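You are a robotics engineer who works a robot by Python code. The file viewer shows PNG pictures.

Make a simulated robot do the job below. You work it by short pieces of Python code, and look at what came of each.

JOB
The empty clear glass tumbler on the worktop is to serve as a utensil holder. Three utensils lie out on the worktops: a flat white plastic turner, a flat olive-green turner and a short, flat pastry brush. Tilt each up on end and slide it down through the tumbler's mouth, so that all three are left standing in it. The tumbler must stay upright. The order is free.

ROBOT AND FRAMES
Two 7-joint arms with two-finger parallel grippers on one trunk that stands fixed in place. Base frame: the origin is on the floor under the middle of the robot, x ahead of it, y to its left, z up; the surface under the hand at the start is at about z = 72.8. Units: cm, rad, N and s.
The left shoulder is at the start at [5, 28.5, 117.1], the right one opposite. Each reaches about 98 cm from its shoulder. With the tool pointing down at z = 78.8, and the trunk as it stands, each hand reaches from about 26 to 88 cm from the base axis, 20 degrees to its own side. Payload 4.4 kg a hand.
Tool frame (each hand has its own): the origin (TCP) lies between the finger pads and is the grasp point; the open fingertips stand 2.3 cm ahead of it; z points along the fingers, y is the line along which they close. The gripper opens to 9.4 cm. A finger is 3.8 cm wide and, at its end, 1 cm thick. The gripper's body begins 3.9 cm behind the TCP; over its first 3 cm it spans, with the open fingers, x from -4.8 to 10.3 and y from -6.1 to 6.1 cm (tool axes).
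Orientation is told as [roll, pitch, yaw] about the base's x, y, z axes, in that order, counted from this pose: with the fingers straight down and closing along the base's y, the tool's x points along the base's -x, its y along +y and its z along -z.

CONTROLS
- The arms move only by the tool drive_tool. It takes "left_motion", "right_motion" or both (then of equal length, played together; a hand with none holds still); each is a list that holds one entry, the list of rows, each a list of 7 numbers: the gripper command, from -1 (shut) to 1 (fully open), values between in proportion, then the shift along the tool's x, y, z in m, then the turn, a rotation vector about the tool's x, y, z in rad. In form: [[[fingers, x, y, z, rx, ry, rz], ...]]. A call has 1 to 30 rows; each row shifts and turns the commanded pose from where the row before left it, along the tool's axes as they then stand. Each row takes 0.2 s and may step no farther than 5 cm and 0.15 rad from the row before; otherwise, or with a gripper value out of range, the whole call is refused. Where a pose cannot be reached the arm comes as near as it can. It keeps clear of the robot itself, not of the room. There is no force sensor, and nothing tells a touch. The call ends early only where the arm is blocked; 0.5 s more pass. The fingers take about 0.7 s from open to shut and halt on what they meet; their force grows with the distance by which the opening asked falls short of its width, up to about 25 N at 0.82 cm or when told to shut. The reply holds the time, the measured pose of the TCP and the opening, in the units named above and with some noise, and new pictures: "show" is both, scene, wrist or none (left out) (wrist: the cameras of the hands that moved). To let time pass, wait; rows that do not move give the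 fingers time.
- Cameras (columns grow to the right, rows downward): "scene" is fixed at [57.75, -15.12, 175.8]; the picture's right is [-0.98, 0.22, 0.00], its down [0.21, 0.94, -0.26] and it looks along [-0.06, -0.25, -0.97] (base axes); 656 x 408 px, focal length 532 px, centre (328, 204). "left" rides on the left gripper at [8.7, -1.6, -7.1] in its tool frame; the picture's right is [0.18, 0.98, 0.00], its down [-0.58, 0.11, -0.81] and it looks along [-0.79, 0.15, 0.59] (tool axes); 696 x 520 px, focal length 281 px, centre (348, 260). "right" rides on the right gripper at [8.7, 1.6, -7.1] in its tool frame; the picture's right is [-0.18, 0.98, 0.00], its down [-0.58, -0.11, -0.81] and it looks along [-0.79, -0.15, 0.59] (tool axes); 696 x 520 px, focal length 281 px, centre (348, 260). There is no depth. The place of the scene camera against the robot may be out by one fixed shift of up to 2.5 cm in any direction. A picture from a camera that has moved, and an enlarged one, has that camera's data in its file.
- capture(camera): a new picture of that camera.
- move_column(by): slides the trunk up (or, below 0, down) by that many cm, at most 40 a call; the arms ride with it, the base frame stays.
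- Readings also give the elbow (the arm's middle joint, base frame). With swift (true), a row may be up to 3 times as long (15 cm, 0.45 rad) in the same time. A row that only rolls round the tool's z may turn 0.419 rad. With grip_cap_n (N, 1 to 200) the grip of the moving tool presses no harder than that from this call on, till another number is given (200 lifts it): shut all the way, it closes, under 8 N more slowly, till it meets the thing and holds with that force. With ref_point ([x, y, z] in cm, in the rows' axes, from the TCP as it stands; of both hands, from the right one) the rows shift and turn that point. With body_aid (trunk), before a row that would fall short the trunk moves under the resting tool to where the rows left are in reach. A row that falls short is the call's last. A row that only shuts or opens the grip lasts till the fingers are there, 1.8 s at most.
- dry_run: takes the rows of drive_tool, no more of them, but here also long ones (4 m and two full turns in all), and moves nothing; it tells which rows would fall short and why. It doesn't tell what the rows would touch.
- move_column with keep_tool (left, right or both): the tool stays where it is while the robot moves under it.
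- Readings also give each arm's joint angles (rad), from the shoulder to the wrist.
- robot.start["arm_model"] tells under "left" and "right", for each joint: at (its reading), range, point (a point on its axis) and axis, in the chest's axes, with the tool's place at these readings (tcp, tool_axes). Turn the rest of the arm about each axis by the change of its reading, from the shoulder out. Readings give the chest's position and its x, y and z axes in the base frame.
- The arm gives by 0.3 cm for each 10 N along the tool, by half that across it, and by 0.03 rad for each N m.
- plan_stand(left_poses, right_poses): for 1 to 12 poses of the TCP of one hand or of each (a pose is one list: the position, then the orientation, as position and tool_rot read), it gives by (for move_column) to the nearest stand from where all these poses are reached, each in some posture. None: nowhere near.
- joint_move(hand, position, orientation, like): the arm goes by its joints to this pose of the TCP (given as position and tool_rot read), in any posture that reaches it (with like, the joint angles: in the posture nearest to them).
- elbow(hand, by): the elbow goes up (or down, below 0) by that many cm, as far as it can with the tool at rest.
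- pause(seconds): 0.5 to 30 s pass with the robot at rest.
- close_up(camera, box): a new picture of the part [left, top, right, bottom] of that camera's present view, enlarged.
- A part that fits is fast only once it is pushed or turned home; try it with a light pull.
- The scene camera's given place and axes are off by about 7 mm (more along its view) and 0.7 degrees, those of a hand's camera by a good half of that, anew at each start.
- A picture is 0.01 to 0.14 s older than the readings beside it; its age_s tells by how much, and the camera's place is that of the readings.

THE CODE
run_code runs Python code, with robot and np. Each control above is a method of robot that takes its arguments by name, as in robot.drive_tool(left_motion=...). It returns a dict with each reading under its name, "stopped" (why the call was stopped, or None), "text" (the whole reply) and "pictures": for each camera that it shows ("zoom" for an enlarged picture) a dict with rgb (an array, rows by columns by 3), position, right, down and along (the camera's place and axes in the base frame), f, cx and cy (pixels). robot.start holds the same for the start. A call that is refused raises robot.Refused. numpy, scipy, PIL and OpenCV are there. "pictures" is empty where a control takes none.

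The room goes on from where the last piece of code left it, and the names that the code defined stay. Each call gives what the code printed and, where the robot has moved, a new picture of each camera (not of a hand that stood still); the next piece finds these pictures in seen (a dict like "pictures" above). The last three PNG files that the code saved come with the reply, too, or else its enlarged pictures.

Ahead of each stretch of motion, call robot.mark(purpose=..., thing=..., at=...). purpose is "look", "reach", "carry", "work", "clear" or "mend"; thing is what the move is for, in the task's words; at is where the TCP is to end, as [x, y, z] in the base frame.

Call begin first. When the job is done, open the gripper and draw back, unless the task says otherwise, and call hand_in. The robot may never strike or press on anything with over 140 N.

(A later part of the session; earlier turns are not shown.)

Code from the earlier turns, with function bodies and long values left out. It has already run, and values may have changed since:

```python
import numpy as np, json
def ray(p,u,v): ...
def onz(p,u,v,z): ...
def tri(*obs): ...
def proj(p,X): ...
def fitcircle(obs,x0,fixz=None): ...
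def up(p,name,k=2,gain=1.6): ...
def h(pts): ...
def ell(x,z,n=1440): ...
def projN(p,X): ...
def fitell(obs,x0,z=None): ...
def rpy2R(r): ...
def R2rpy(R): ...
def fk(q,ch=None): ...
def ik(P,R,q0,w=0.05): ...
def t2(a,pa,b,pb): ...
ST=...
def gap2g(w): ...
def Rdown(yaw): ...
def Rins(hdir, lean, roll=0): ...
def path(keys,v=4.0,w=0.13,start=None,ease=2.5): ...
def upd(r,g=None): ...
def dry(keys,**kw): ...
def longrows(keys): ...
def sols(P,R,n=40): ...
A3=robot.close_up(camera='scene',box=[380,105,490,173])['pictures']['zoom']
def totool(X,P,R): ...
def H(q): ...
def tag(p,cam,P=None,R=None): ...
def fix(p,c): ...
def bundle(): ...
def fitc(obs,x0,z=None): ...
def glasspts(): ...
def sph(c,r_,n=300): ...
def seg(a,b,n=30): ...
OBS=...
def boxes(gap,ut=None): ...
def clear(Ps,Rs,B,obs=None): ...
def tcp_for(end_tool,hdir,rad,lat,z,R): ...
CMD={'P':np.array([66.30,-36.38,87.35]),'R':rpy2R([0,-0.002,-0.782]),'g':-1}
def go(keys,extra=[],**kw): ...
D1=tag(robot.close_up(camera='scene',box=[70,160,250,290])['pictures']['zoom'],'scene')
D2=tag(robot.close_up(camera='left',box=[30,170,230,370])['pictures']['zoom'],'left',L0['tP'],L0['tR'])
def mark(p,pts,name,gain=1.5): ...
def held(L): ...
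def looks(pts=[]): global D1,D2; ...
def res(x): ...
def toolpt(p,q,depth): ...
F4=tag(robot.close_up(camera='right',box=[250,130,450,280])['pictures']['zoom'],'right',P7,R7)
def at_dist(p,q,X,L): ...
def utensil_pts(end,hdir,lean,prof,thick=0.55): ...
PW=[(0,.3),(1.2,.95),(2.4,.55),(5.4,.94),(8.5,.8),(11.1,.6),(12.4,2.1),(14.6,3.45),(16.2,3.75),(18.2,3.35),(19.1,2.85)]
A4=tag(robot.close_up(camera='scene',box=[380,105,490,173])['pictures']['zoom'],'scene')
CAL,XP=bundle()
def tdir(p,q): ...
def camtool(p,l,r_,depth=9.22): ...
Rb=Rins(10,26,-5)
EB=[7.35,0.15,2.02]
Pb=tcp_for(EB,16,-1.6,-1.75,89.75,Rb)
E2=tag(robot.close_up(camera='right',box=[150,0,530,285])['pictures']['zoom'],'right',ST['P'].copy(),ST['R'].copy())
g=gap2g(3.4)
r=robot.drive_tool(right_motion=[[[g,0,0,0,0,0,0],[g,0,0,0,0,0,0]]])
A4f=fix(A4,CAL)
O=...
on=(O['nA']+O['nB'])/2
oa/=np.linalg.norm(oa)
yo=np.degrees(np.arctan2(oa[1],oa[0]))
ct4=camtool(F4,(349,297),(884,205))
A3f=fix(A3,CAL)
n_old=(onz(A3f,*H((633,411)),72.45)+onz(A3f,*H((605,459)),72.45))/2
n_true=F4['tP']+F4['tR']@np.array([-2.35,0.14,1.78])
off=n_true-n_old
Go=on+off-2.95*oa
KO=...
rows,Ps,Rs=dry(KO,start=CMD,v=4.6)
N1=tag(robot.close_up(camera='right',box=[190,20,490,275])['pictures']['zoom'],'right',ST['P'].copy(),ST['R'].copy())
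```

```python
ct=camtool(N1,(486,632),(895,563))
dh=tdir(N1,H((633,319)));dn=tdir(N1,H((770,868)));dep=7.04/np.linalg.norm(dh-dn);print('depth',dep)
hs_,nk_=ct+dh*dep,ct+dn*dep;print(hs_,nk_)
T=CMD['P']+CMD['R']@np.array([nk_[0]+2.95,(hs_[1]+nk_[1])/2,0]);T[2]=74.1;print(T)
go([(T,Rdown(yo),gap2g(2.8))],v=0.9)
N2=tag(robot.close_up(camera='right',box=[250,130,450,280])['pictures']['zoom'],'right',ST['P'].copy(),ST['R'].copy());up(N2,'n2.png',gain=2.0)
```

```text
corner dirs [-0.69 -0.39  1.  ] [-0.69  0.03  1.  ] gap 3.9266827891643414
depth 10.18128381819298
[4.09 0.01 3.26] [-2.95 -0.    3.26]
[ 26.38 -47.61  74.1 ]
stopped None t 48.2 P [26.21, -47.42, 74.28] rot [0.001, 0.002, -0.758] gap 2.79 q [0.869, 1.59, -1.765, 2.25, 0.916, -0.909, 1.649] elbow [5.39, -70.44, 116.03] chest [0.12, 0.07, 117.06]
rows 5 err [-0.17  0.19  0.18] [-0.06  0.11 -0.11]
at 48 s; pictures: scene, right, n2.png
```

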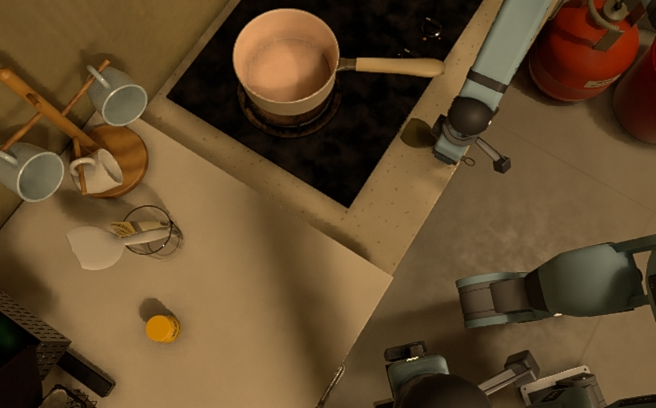

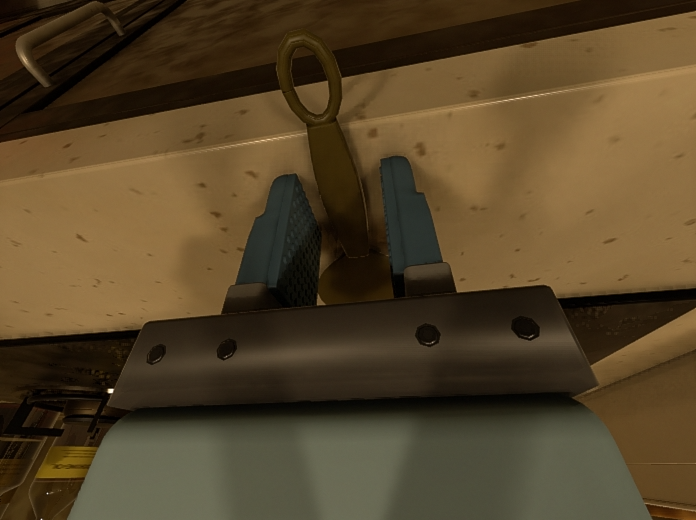

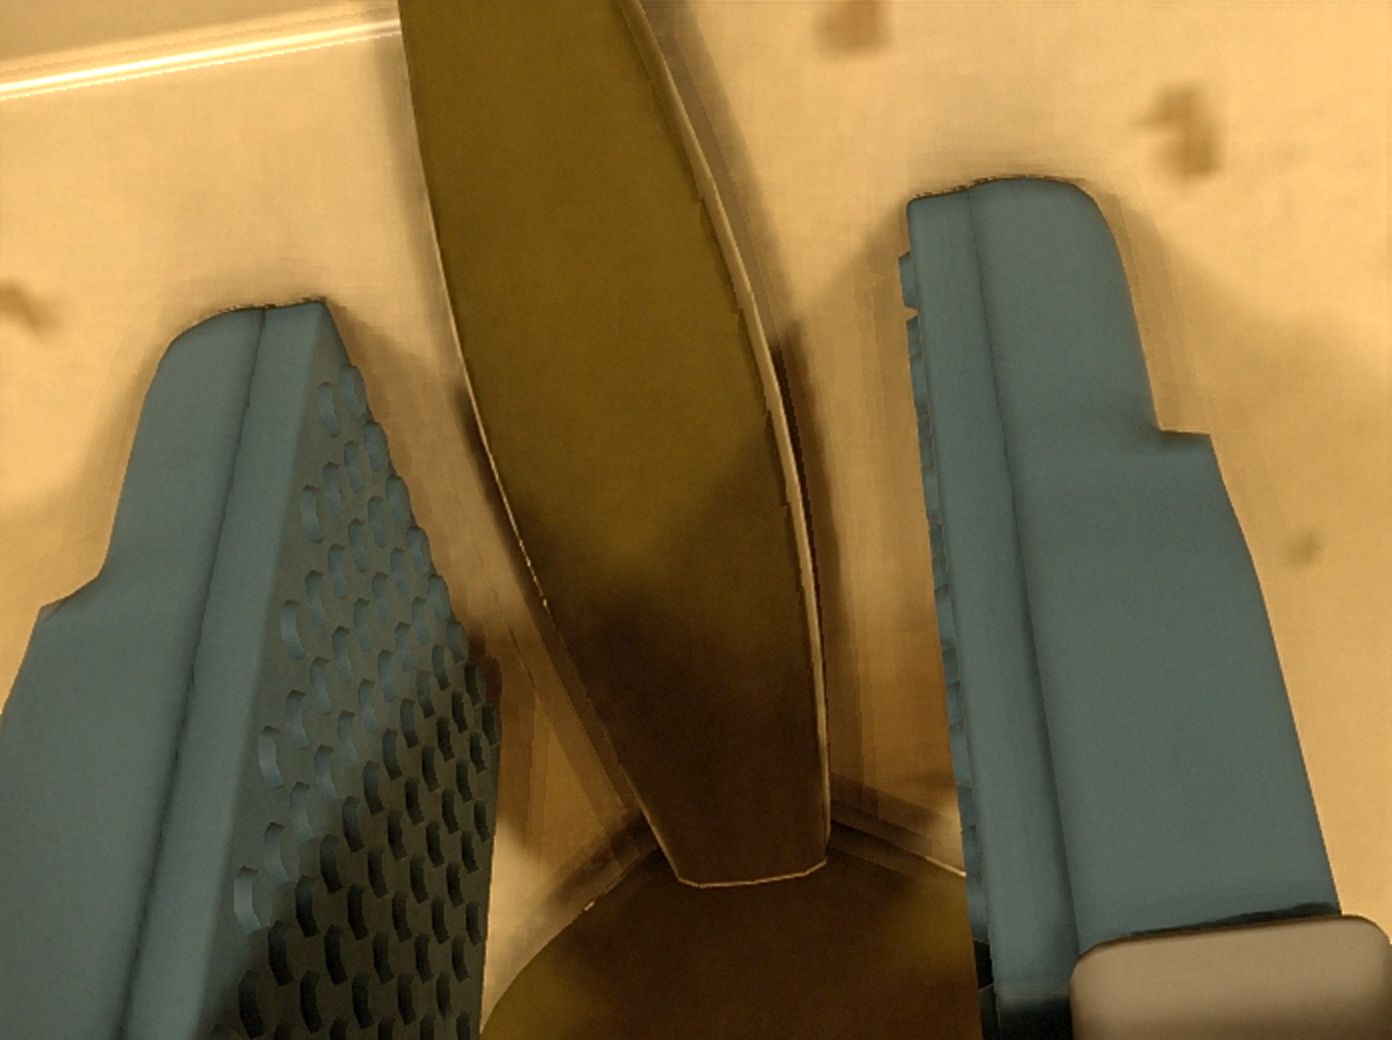

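```python
r=robot.drive_tool(right_motion=[[[-1,0,0,-0.0008,0,0,0]]],grip_cap_n=18);upd(r,-1);CMD['g']=-1;CMD['P']=CMD['P']+[0,0,0.08]
N3=tag(robot.close_up(camera='right',box=[190,20,490,275])['pictures']['zoom'],'right',ST['P'].copy(),ST['R'].copy());up(N3,'n3.png',gain=1.8)
if 1.45<r['right_finger_gap']<1.9:
    robot.mark(purpose='carry',thing='olive-green turner',at=[82.3,-36.6,97.4])
    go([(CMD['P']-0.3*oa+[0,0,3.5],Rdown(yo),-1)],v=1.2)
    N4=tag(robot.close_up(camera='right',box=[190,20,490,275])['pictures']['zoom'],'right',ST['P'].copy(),ST['R'].copy());up(N4,'n4.png',gain=1.8)
```

```text
stopped None t 49.0 P [26.21, -47.41, 74.28] rot [0.001, 0.001, -0.758] gap 1.65 q [0.869, 1.59, -1.765, 2.251, 0.915, -0.909, 1.649] elbow [5.6, -70.69, 115.8] chest [0.12, 0.05, 117.06]
stopped None t 50.5 P [25.98, -47.36, 77.6] rot [0.001, 0.001, -0.758] gap 1.62 q [0.89, 1.653, -1.719, 2.318, 0.972, -0.96, 1.613] elbow [3.59, -70.47, 117.8] chest [0.13, 0.02, 117.06]
rows 5 err [-0.19  0.05 -0.08] [-0.06  0.06 -0.11]
at 50 s; pictures: scene, right, n3.png, n4.png
```

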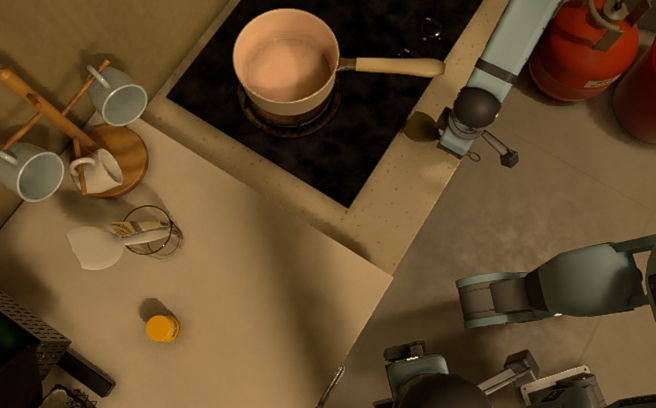

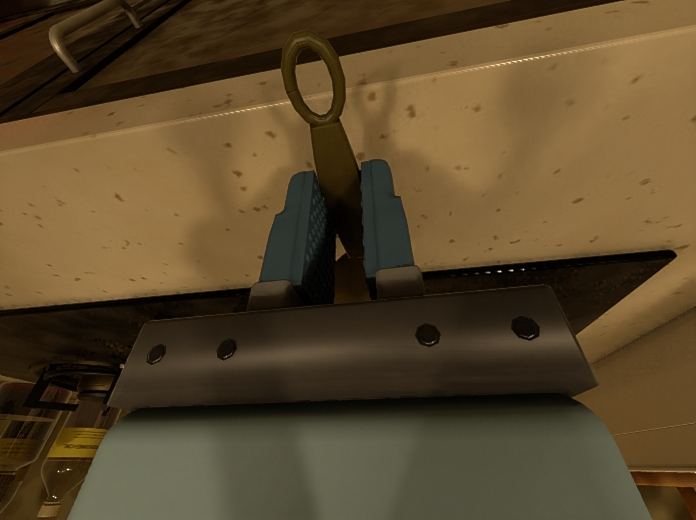

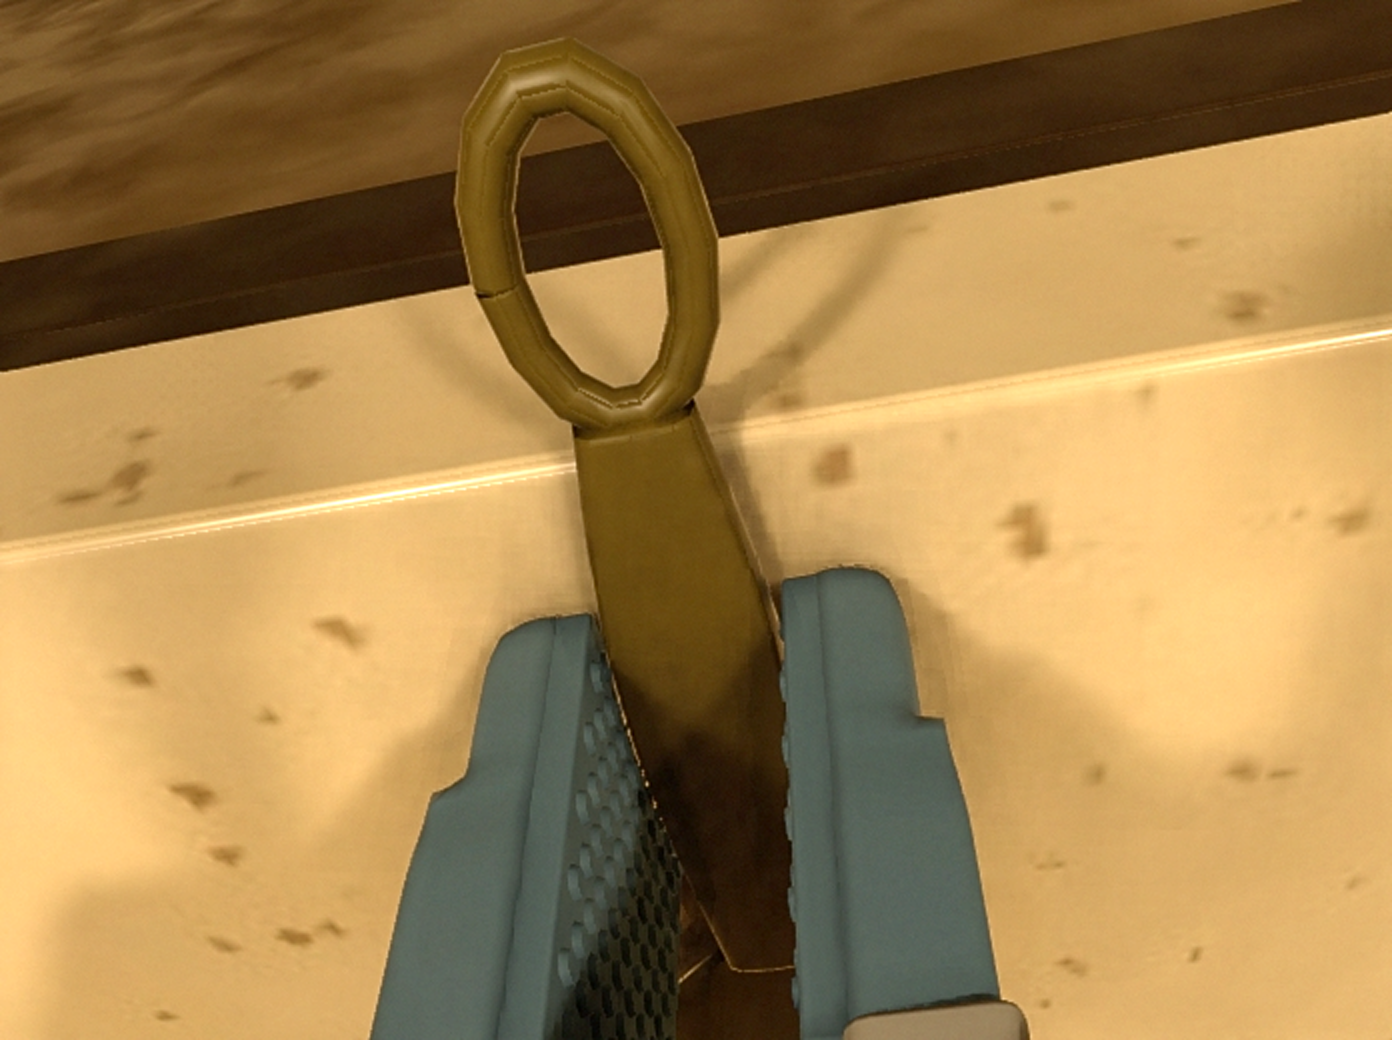

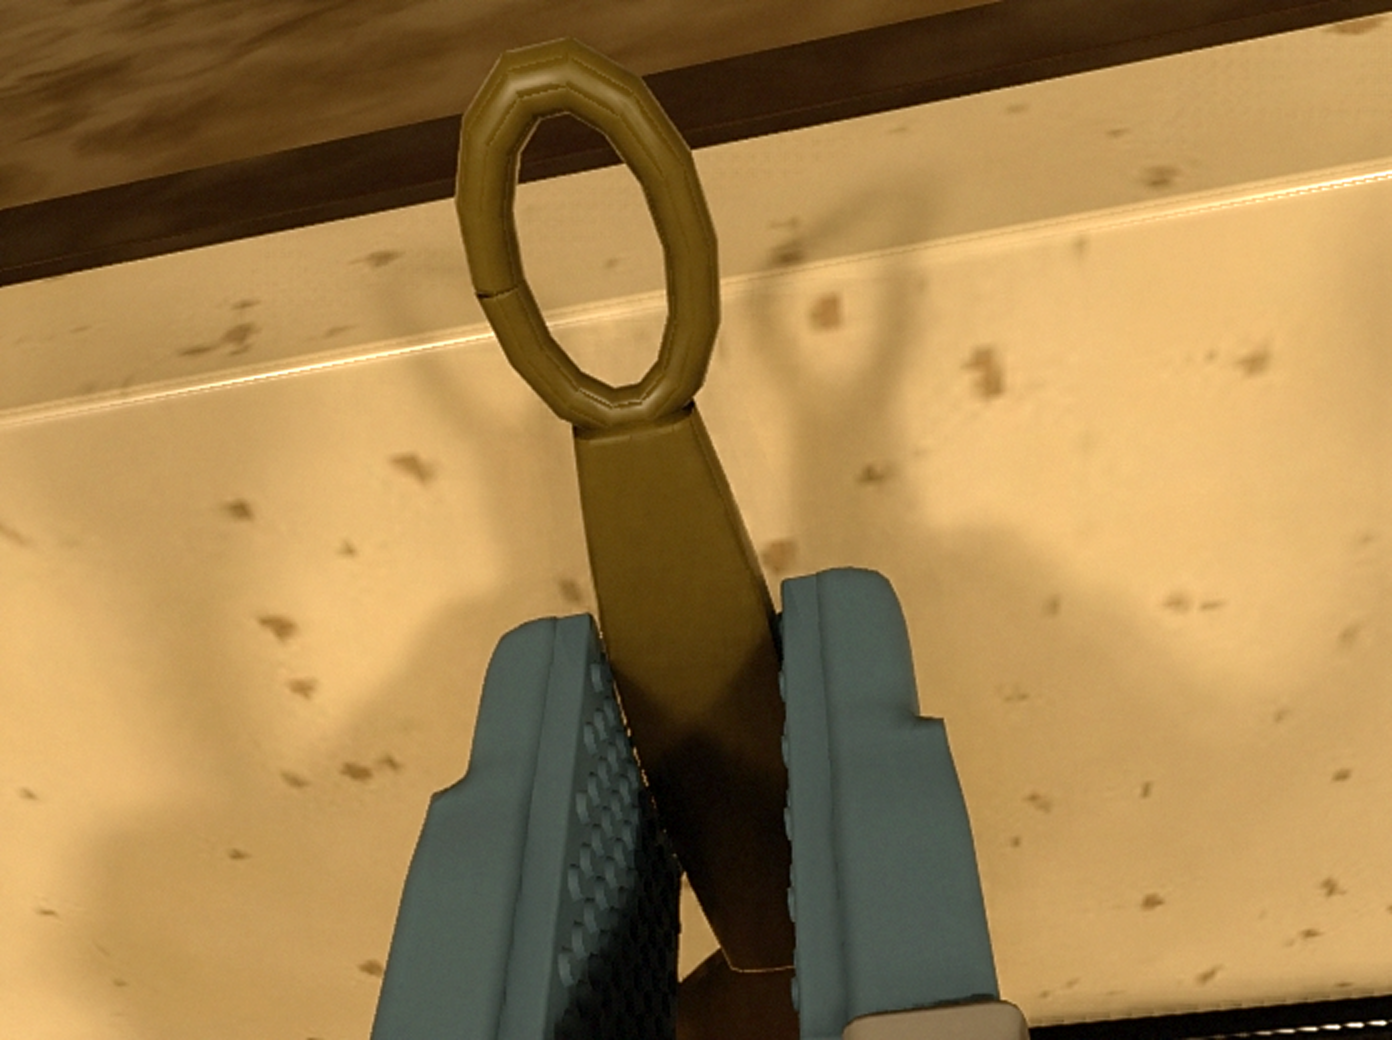

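```python
ct=camtool(N4,(588,615),(783,580));print('end',ct+tdir(N4,H((535,45)))*8.95,'handle start',ct+tdir(N4,H((633,425)))*8.75,'neck',ct+tdir(N4,H((778,966)))*8.75)
EO=[6.2,0.1,2.03]
UO={'handle':[(-3.2,3.9),(-.85,.9),(1.75,2.33)],'ring':[(3.9,5.7),(-.7,.9),(1.8,2.26)],'end':[(5.7,6.2),(-.4,.6),(1.8,2.26)],'sh':[(-4.4,-3.2),(-1.9,1.9),(1.9,2.3)],'blade':[(-11.1,-4.4),(-3.55,3.45),(1.9,2.3)]}
D1f,D2f=fix(D1,CAL),fix(D2,CAL)
wr=tri((D1f,*H((742,452))),(D2f,*H((635,190))))[0];br=tri((D1f,*H((682,401))),(D2f,*H((595,216))))[0]
wt=at_dist(D1f,(116,573),wr,17.95)[0];bt=at_dist(D1f,(368,440),br,11.1)[0]
def hl(a,b): d=b-a;return np.degrees(np.arctan2(d[1],d[0])),np.degrees(np.arctan2(np.hypot(*d[:2]),d[2]))
print('white',wr,wt,hl(wr,wt),'brush',br,bt,hl(br,bt))
OBS['white']=utensil_pts(wr-1.2*(wt-wr)/17.95+[0,0,.25],*hl(wr,wt),PW)
OBS['brush']=utensil_pts(br-1.15*(bt-br)/11.1+[0,0,.25],*hl(br,bt),[(0,.3),(1.1,.85),(2.3,.5),(5,.88),(7,1.1),(12.3,1.35)])
Ro=Rins(17,27,2)
for z in (90.4,90.7,91.0):
    Po=tcp_for(EO,16,-1.65,1.7,z,Ro);print(z,Po,end=' ');clear([Po],[Ro],boxes(2.7,UO))
Ri=Rins(17,25,2)
KO2=[([27.3,-47.4,84],Rins(-42,86),-1,3.0),([37,-45.5,94.5],Rins(-31,72),-1),([60,-41.5,104.5],Rins(-3,43),-1),(tcp_for(EO,16,-3,1.3,98.7,Rins(14,28,1)),Rins(14,28,1),-1),(tcp_for(EO,16,0.8,1.6,96.2,Ri),Ri,-1,2.0)]
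rows,Ps,Rs=dry(KO2,start=CMD,v=4.2,w=0.11);clear(Ps[12:],Rs[12:],boxes(1.7,UO))
go(KO2,v=4.2,w=0.11)
looks(held([EO,[-3.2,0,1.8]]))
```

```text
corner dirs [-0.69 -0.28  1.  ] [-0.69 -0.08  1.  ] gap 1.8781064137599683
end [6.29 0.04 2.03] handle start [3.93 0.05 1.83] neck [-3.23  0.03  1.83]
white [ 80.21 -38.99  86.94] [ 91.02 -35.57 100.85] (np.float64(17.531611522980224), np.float64(39.176809000953426)) brush [ 81.6  -40.73  87.  ] [ 86.56 -38.63  96.71] (np.float64(22.932918932082337), np.float64(29.02056575913996))
90.4 [ 81.65 -37.18  96.84] {('tip+', 'glass'): (0.0, 0), ('tip+', 'white'): (2.51, 0), ('tip+', 'brush'): (2.98, 0), ('fing+', 'glass'): (0.88, 0), ('tip-', 'glass'): (2.08, 0), ('tip-', 'white'): (1.67, 0), ('tip-', 'brush'): (0.94, 0), ('fing-', 'glass'): (1.46, 0), ('body', 'glass'): (2.06, 0), ('cam', 'glass'): (2.27, 0), ('handle', 'glass'): (1.1, 0), ('handle', 'white'): (1.24, 0), ('handle', 'brush'): (1.18, 0), ('ring', 'glass'): (0.63, 0), ('ring', 'white'): (0.92, 0), ('ring', 'brush'): (1.81, 0), ('end', 'glass'): (0.67, 0), ('end', 'white'): (0.88, 0), ('end', 'brush'): (2.37, 0), ('sh', 'white'): (2.76, 0), ('sh', 'brush'): (1.57, 0), ('blade', 'brush'): (2.52, 0)}
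90.7 [ 81.65 -37.18  97.14] {('tip+', 'glass'): (0.21, 0), ('tip+', 'white'): (2.64, 0), ('fing+', 'glass'): (1.18, 0), ('tip-', 'glass'): (2.21, 0), ('tip-', 'white'): (1.86, 0), ('tip-', 'brush'): (1.09, 0), ('fing-', 'glass'): (1.72, 0), ('body', 'glass'): (2.19, 0), ('cam', 'glass'): (2.3, 0), ('handle', 'glass'): (1.09, 0), ('handle', 'white'): (1.43, 0), ('handle', 'brush'): (1.31, 0), ('ring', 'glass'): (0.61, 0), ('ring', 'white'): (1.11, 0), ('ring', 'brush'): (1.85, 0), ('end', 'glass'): (0.67, 0), ('end', 'white'): (1.05, 0), ('end', 'brush'): (2.39, 0), ('sh', 'white'): (2.95, 0), ('sh', 'brush'): (1.86, 0), ('blade', 'brush'): (2.82, 0)}
91.0 [ 81.65 -37.18  97.44] {('tip+', 'glass'): (0.49, 0), ('tip+', 'white'): (2.78, 0), ('fing+', 'glass'): (1.47, 0), ('tip-', 'glass'): (2.37, 0), ('tip-', 'white'): (2.04, 0), ('tip-', 'brush'): (1.23, 0), ('fing-', 'glass'): (1.97, 0), ('body', 'glass'): (2.33, 0), ('cam', 'glass'): (2.37, 0), ('handle', 'glass'): (1.16, 0), ('handle', 'white'): (1.61, 0), ('handle', 'brush'): (1.43, 0), ('ring', 'glass'): (0.63, 0), ('ring', 'white'): (1.3, 0), ('ring', 'brush'): (1.9, 0), ('end', 'glass'): (0.74, 0), ('end', 'white'): (1.23, 0), ('end', 'brush'): (2.41, 0), ('sh', 'brush'): (2.15, 0)}
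22 every row is in reach
{('tip-', 'brush'): (2.78, 10), ('cam', 'glass'): (2.37, 10), ('handle', 'brush'): (1.73, 10), ('ring', 'glass'): (2.61, 10), ('ring', 'white'): (2.71, 10), ('ring', 'brush'): (1.81, 10), ('end', 'glass'): (2.39, 10), ('end', 'white'): (2.6, 10), ('end', 'brush'): (2.01, 10)}
stopped None t 55.2 P [83.79, -36.56, 102.63] rot [0.075, -1.132, 0.21] gap 1.62 q [1.307, 0.836, -1.335, 1.361, 0.969, -0.482, 0.504] elbow [33.85, -58.42, 109.82] chest [0.14, 0.02, 117.11]
rows 22 err [-0.02  0.11 -0.04] [0.2  0.06 0.11]
at 55 s; pictures: scene, right, d1.png, d2.png
```

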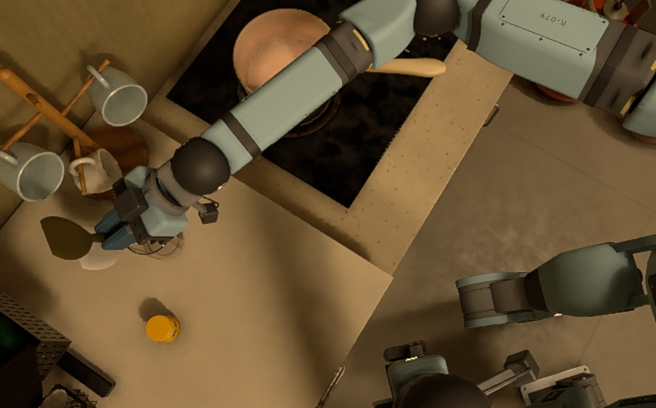

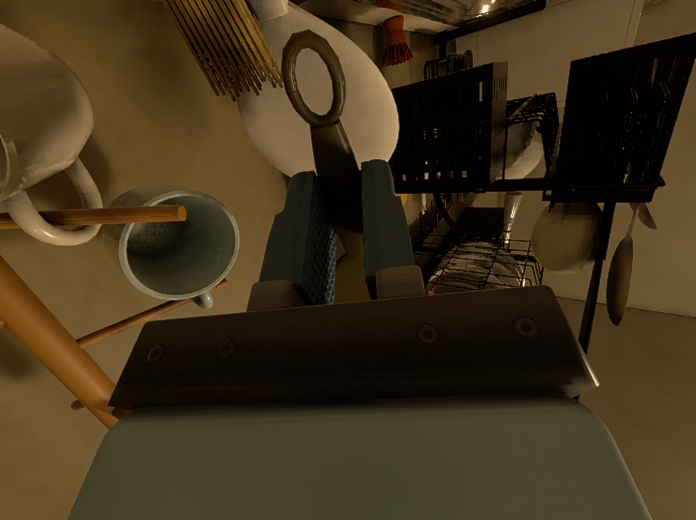

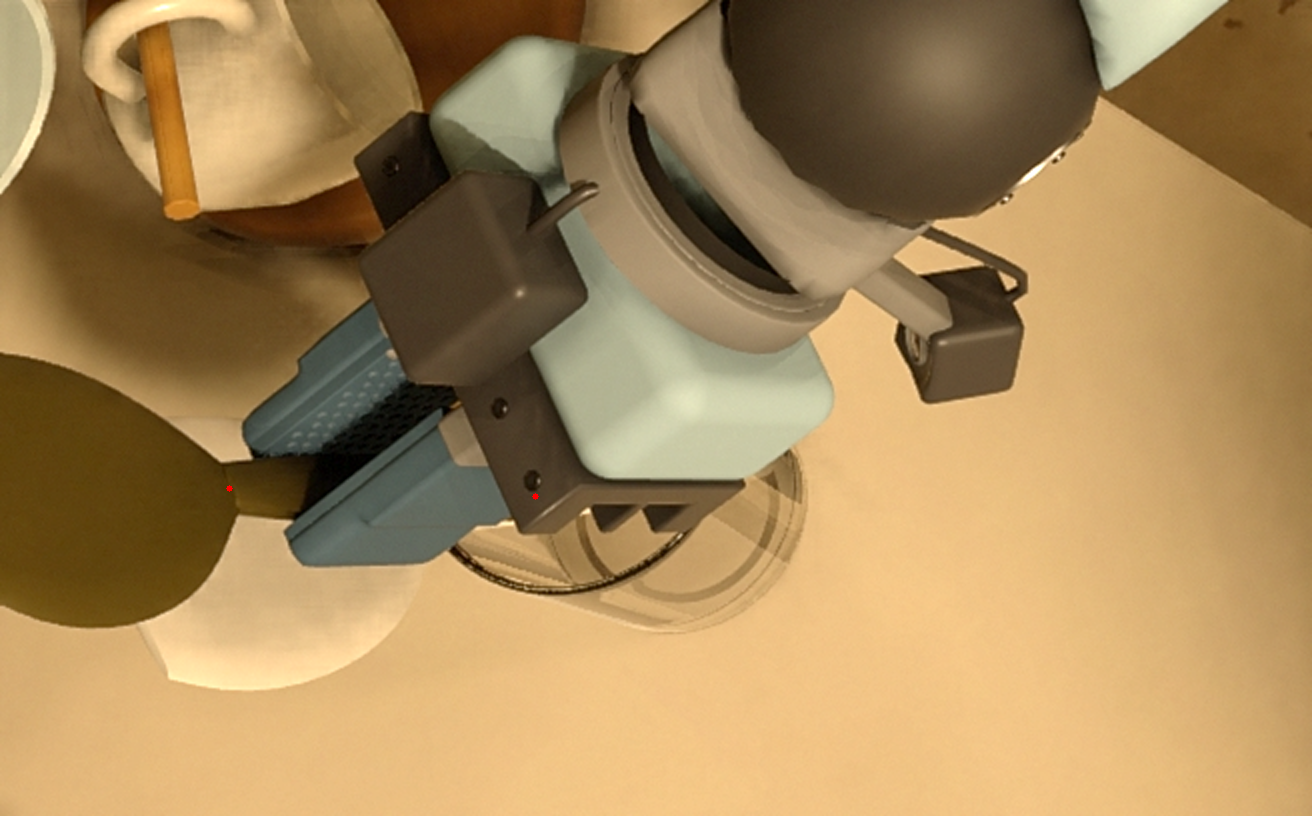

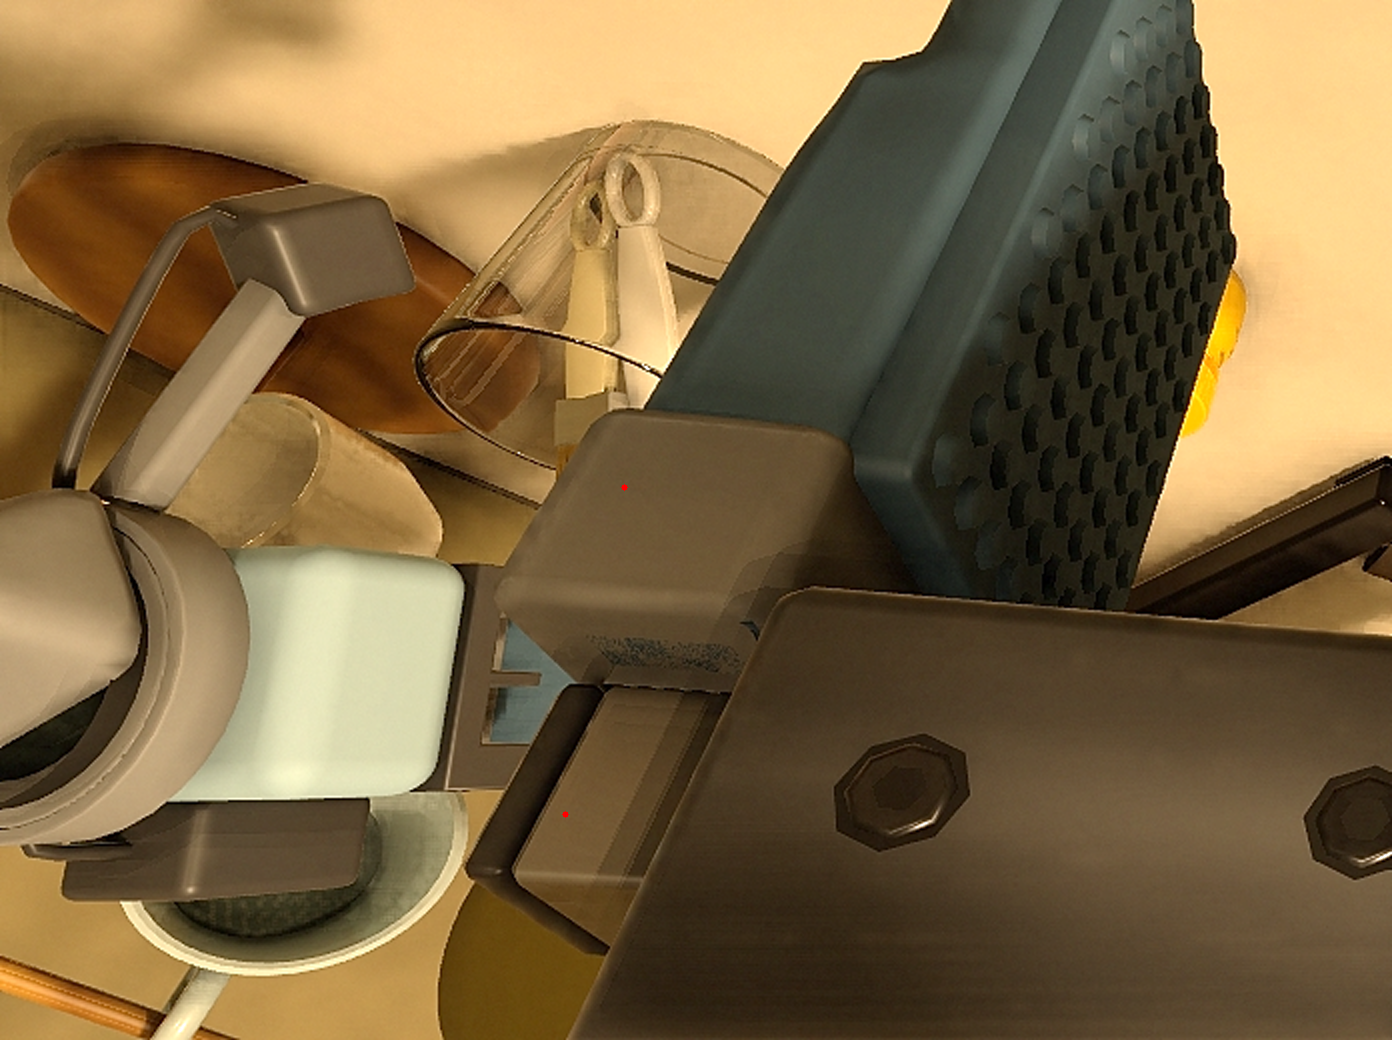

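```python
EO=[6.27,0.05,2.03]
Ro=Rins(17,23,2);Po=tcp_for(EO,16,-1.6,1.7,90.7,Ro)
rows,Ps,Rs=path([(Po,Ro,-1)],start=CMD,v=1.5);clear(Ps,Rs,boxes(2.7,UO))
go([(Po,Ro,-1)],v=1.5)
E3=tag(robot.close_up(camera='right',box=[110,0,490,285])['pictures']['zoom'],'right',ST['P'].copy(),ST['R'].copy());up(E3,'e3.png',gain=2.0)
looks(held([EO]))
```

```text
{('tip+', 'glass'): (0.4, 7), ('tip+', 'white'): (2.9, 7), ('fing+', 'glass'): (1.23, 7), ('tip-', 'glass'): (2.08, 7), ('tip-', 'white'): (2.12, 7), ('tip-', 'brush'): (1.34, 7), ('fing-', 'glass'): (1.61, 7), ('body', 'glass'): (2.29, 6), ('cam', 'glass'): (2.28, 5), ('handle', 'glass'): (1.04, 7), ('handle', 'white'): (1.57, 7), ('handle', 'brush'): (1.67, 3), ('ring', 'glass'): (0.59, 7), ('ring', 'white'): (1.14, 7), ('ring', 'brush'): (1.8, 1), ('end', 'glass'): (0.68, 7), ('end', 'white'): (1.04, 7), ('end', 'brush'): (2.01, 0), ('sh', 'brush'): (2.36, 7)}
stopped None t 56.8 P [81.3, -37.32, 97.29] rot [0.085, -1.161, 0.207] gap 1.62 q [1.189, 0.881, -1.311, 1.421, 0.799, -0.394, 0.63] elbow [31.25, -59.7, 107.05] chest [0.14, 0.02, 117.07]
rows 7 err [ 0.02 -0.08  0.03] [-0.14  0.4   0.05]
at 57 s; pictures: scene, right, e3.png, d1.png, d2.png
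```

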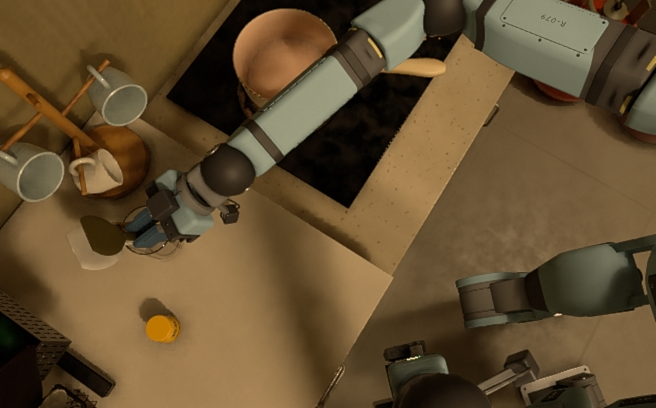

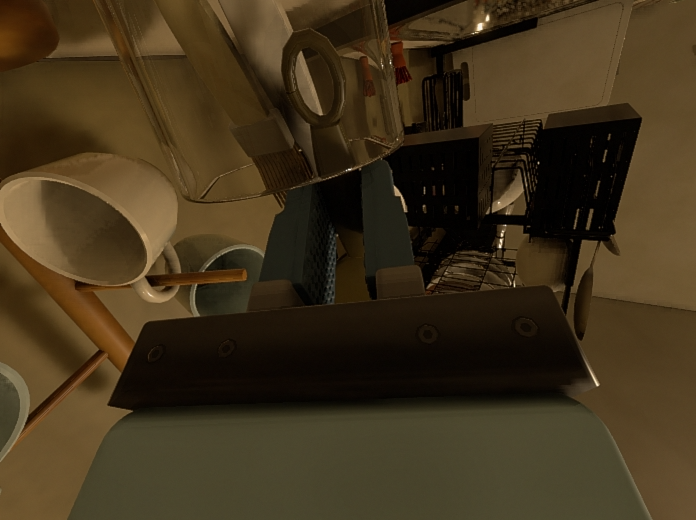

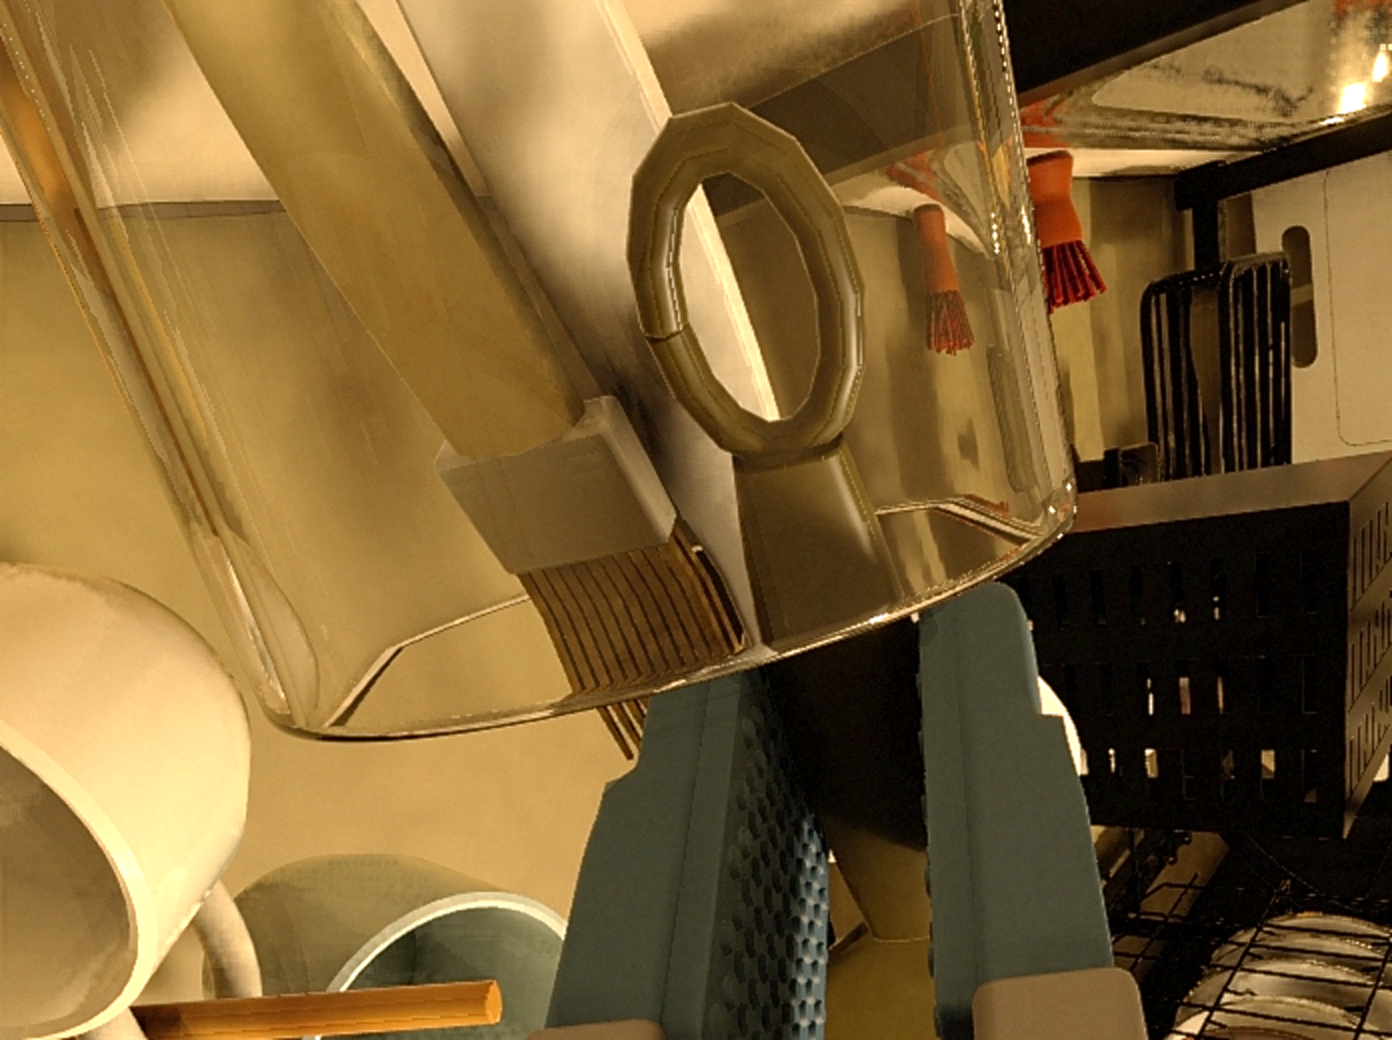

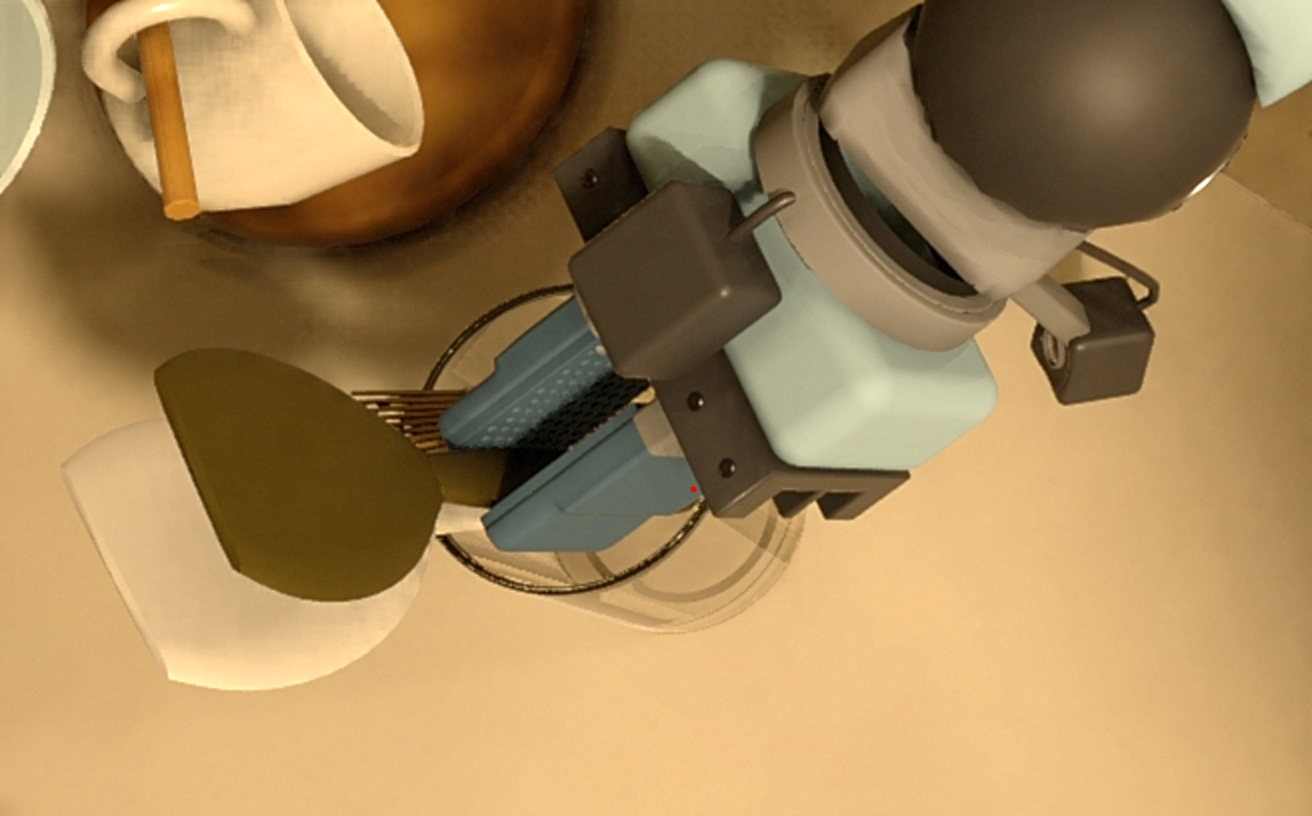

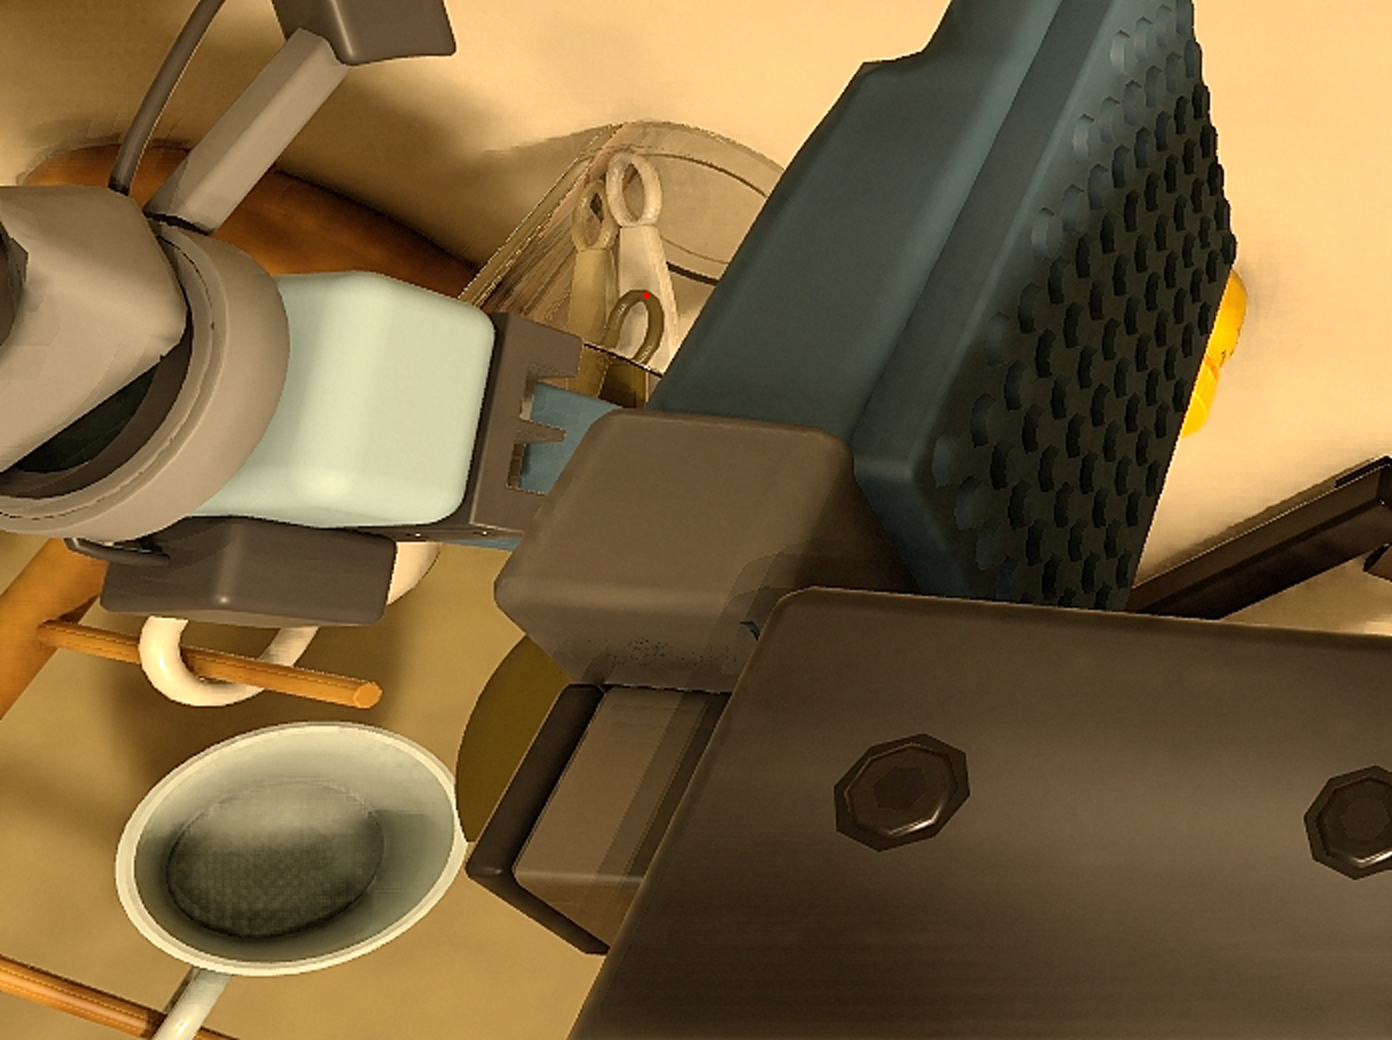

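```python
robot.mark(purpose='clear',thing='olive-green turner',at=[68.0,-41.5,106.0])
g=gap2g(3.0)
r=robot.drive_tool(right_motion=[[[g,0,0,0,0,0,0],[g,0,0,0,0,0,0]]],grip_cap_n=200);upd(r,g);CMD['g']=g
E4=tag(robot.close_up(camera='right',box=[110,0,490,285])['pictures']['zoom'],'right',ST['P'].copy(),ST['R'].copy());up(E4,'e4.png',gain=2.0)
looks()
```

```text
stopped None t 57.8 P [81.29, -37.29, 97.28] rot [0.075, -1.171, 0.216] gap 3.02 q [1.182, 0.881, -1.302, 1.422, 0.78, -0.391, 0.639] elbow [31.51, -59.66, 106.95] chest [0.13, 0.03, 117.07]
at 58 s; pictures: scene, right, e4.png, d1.png, d2.png
```

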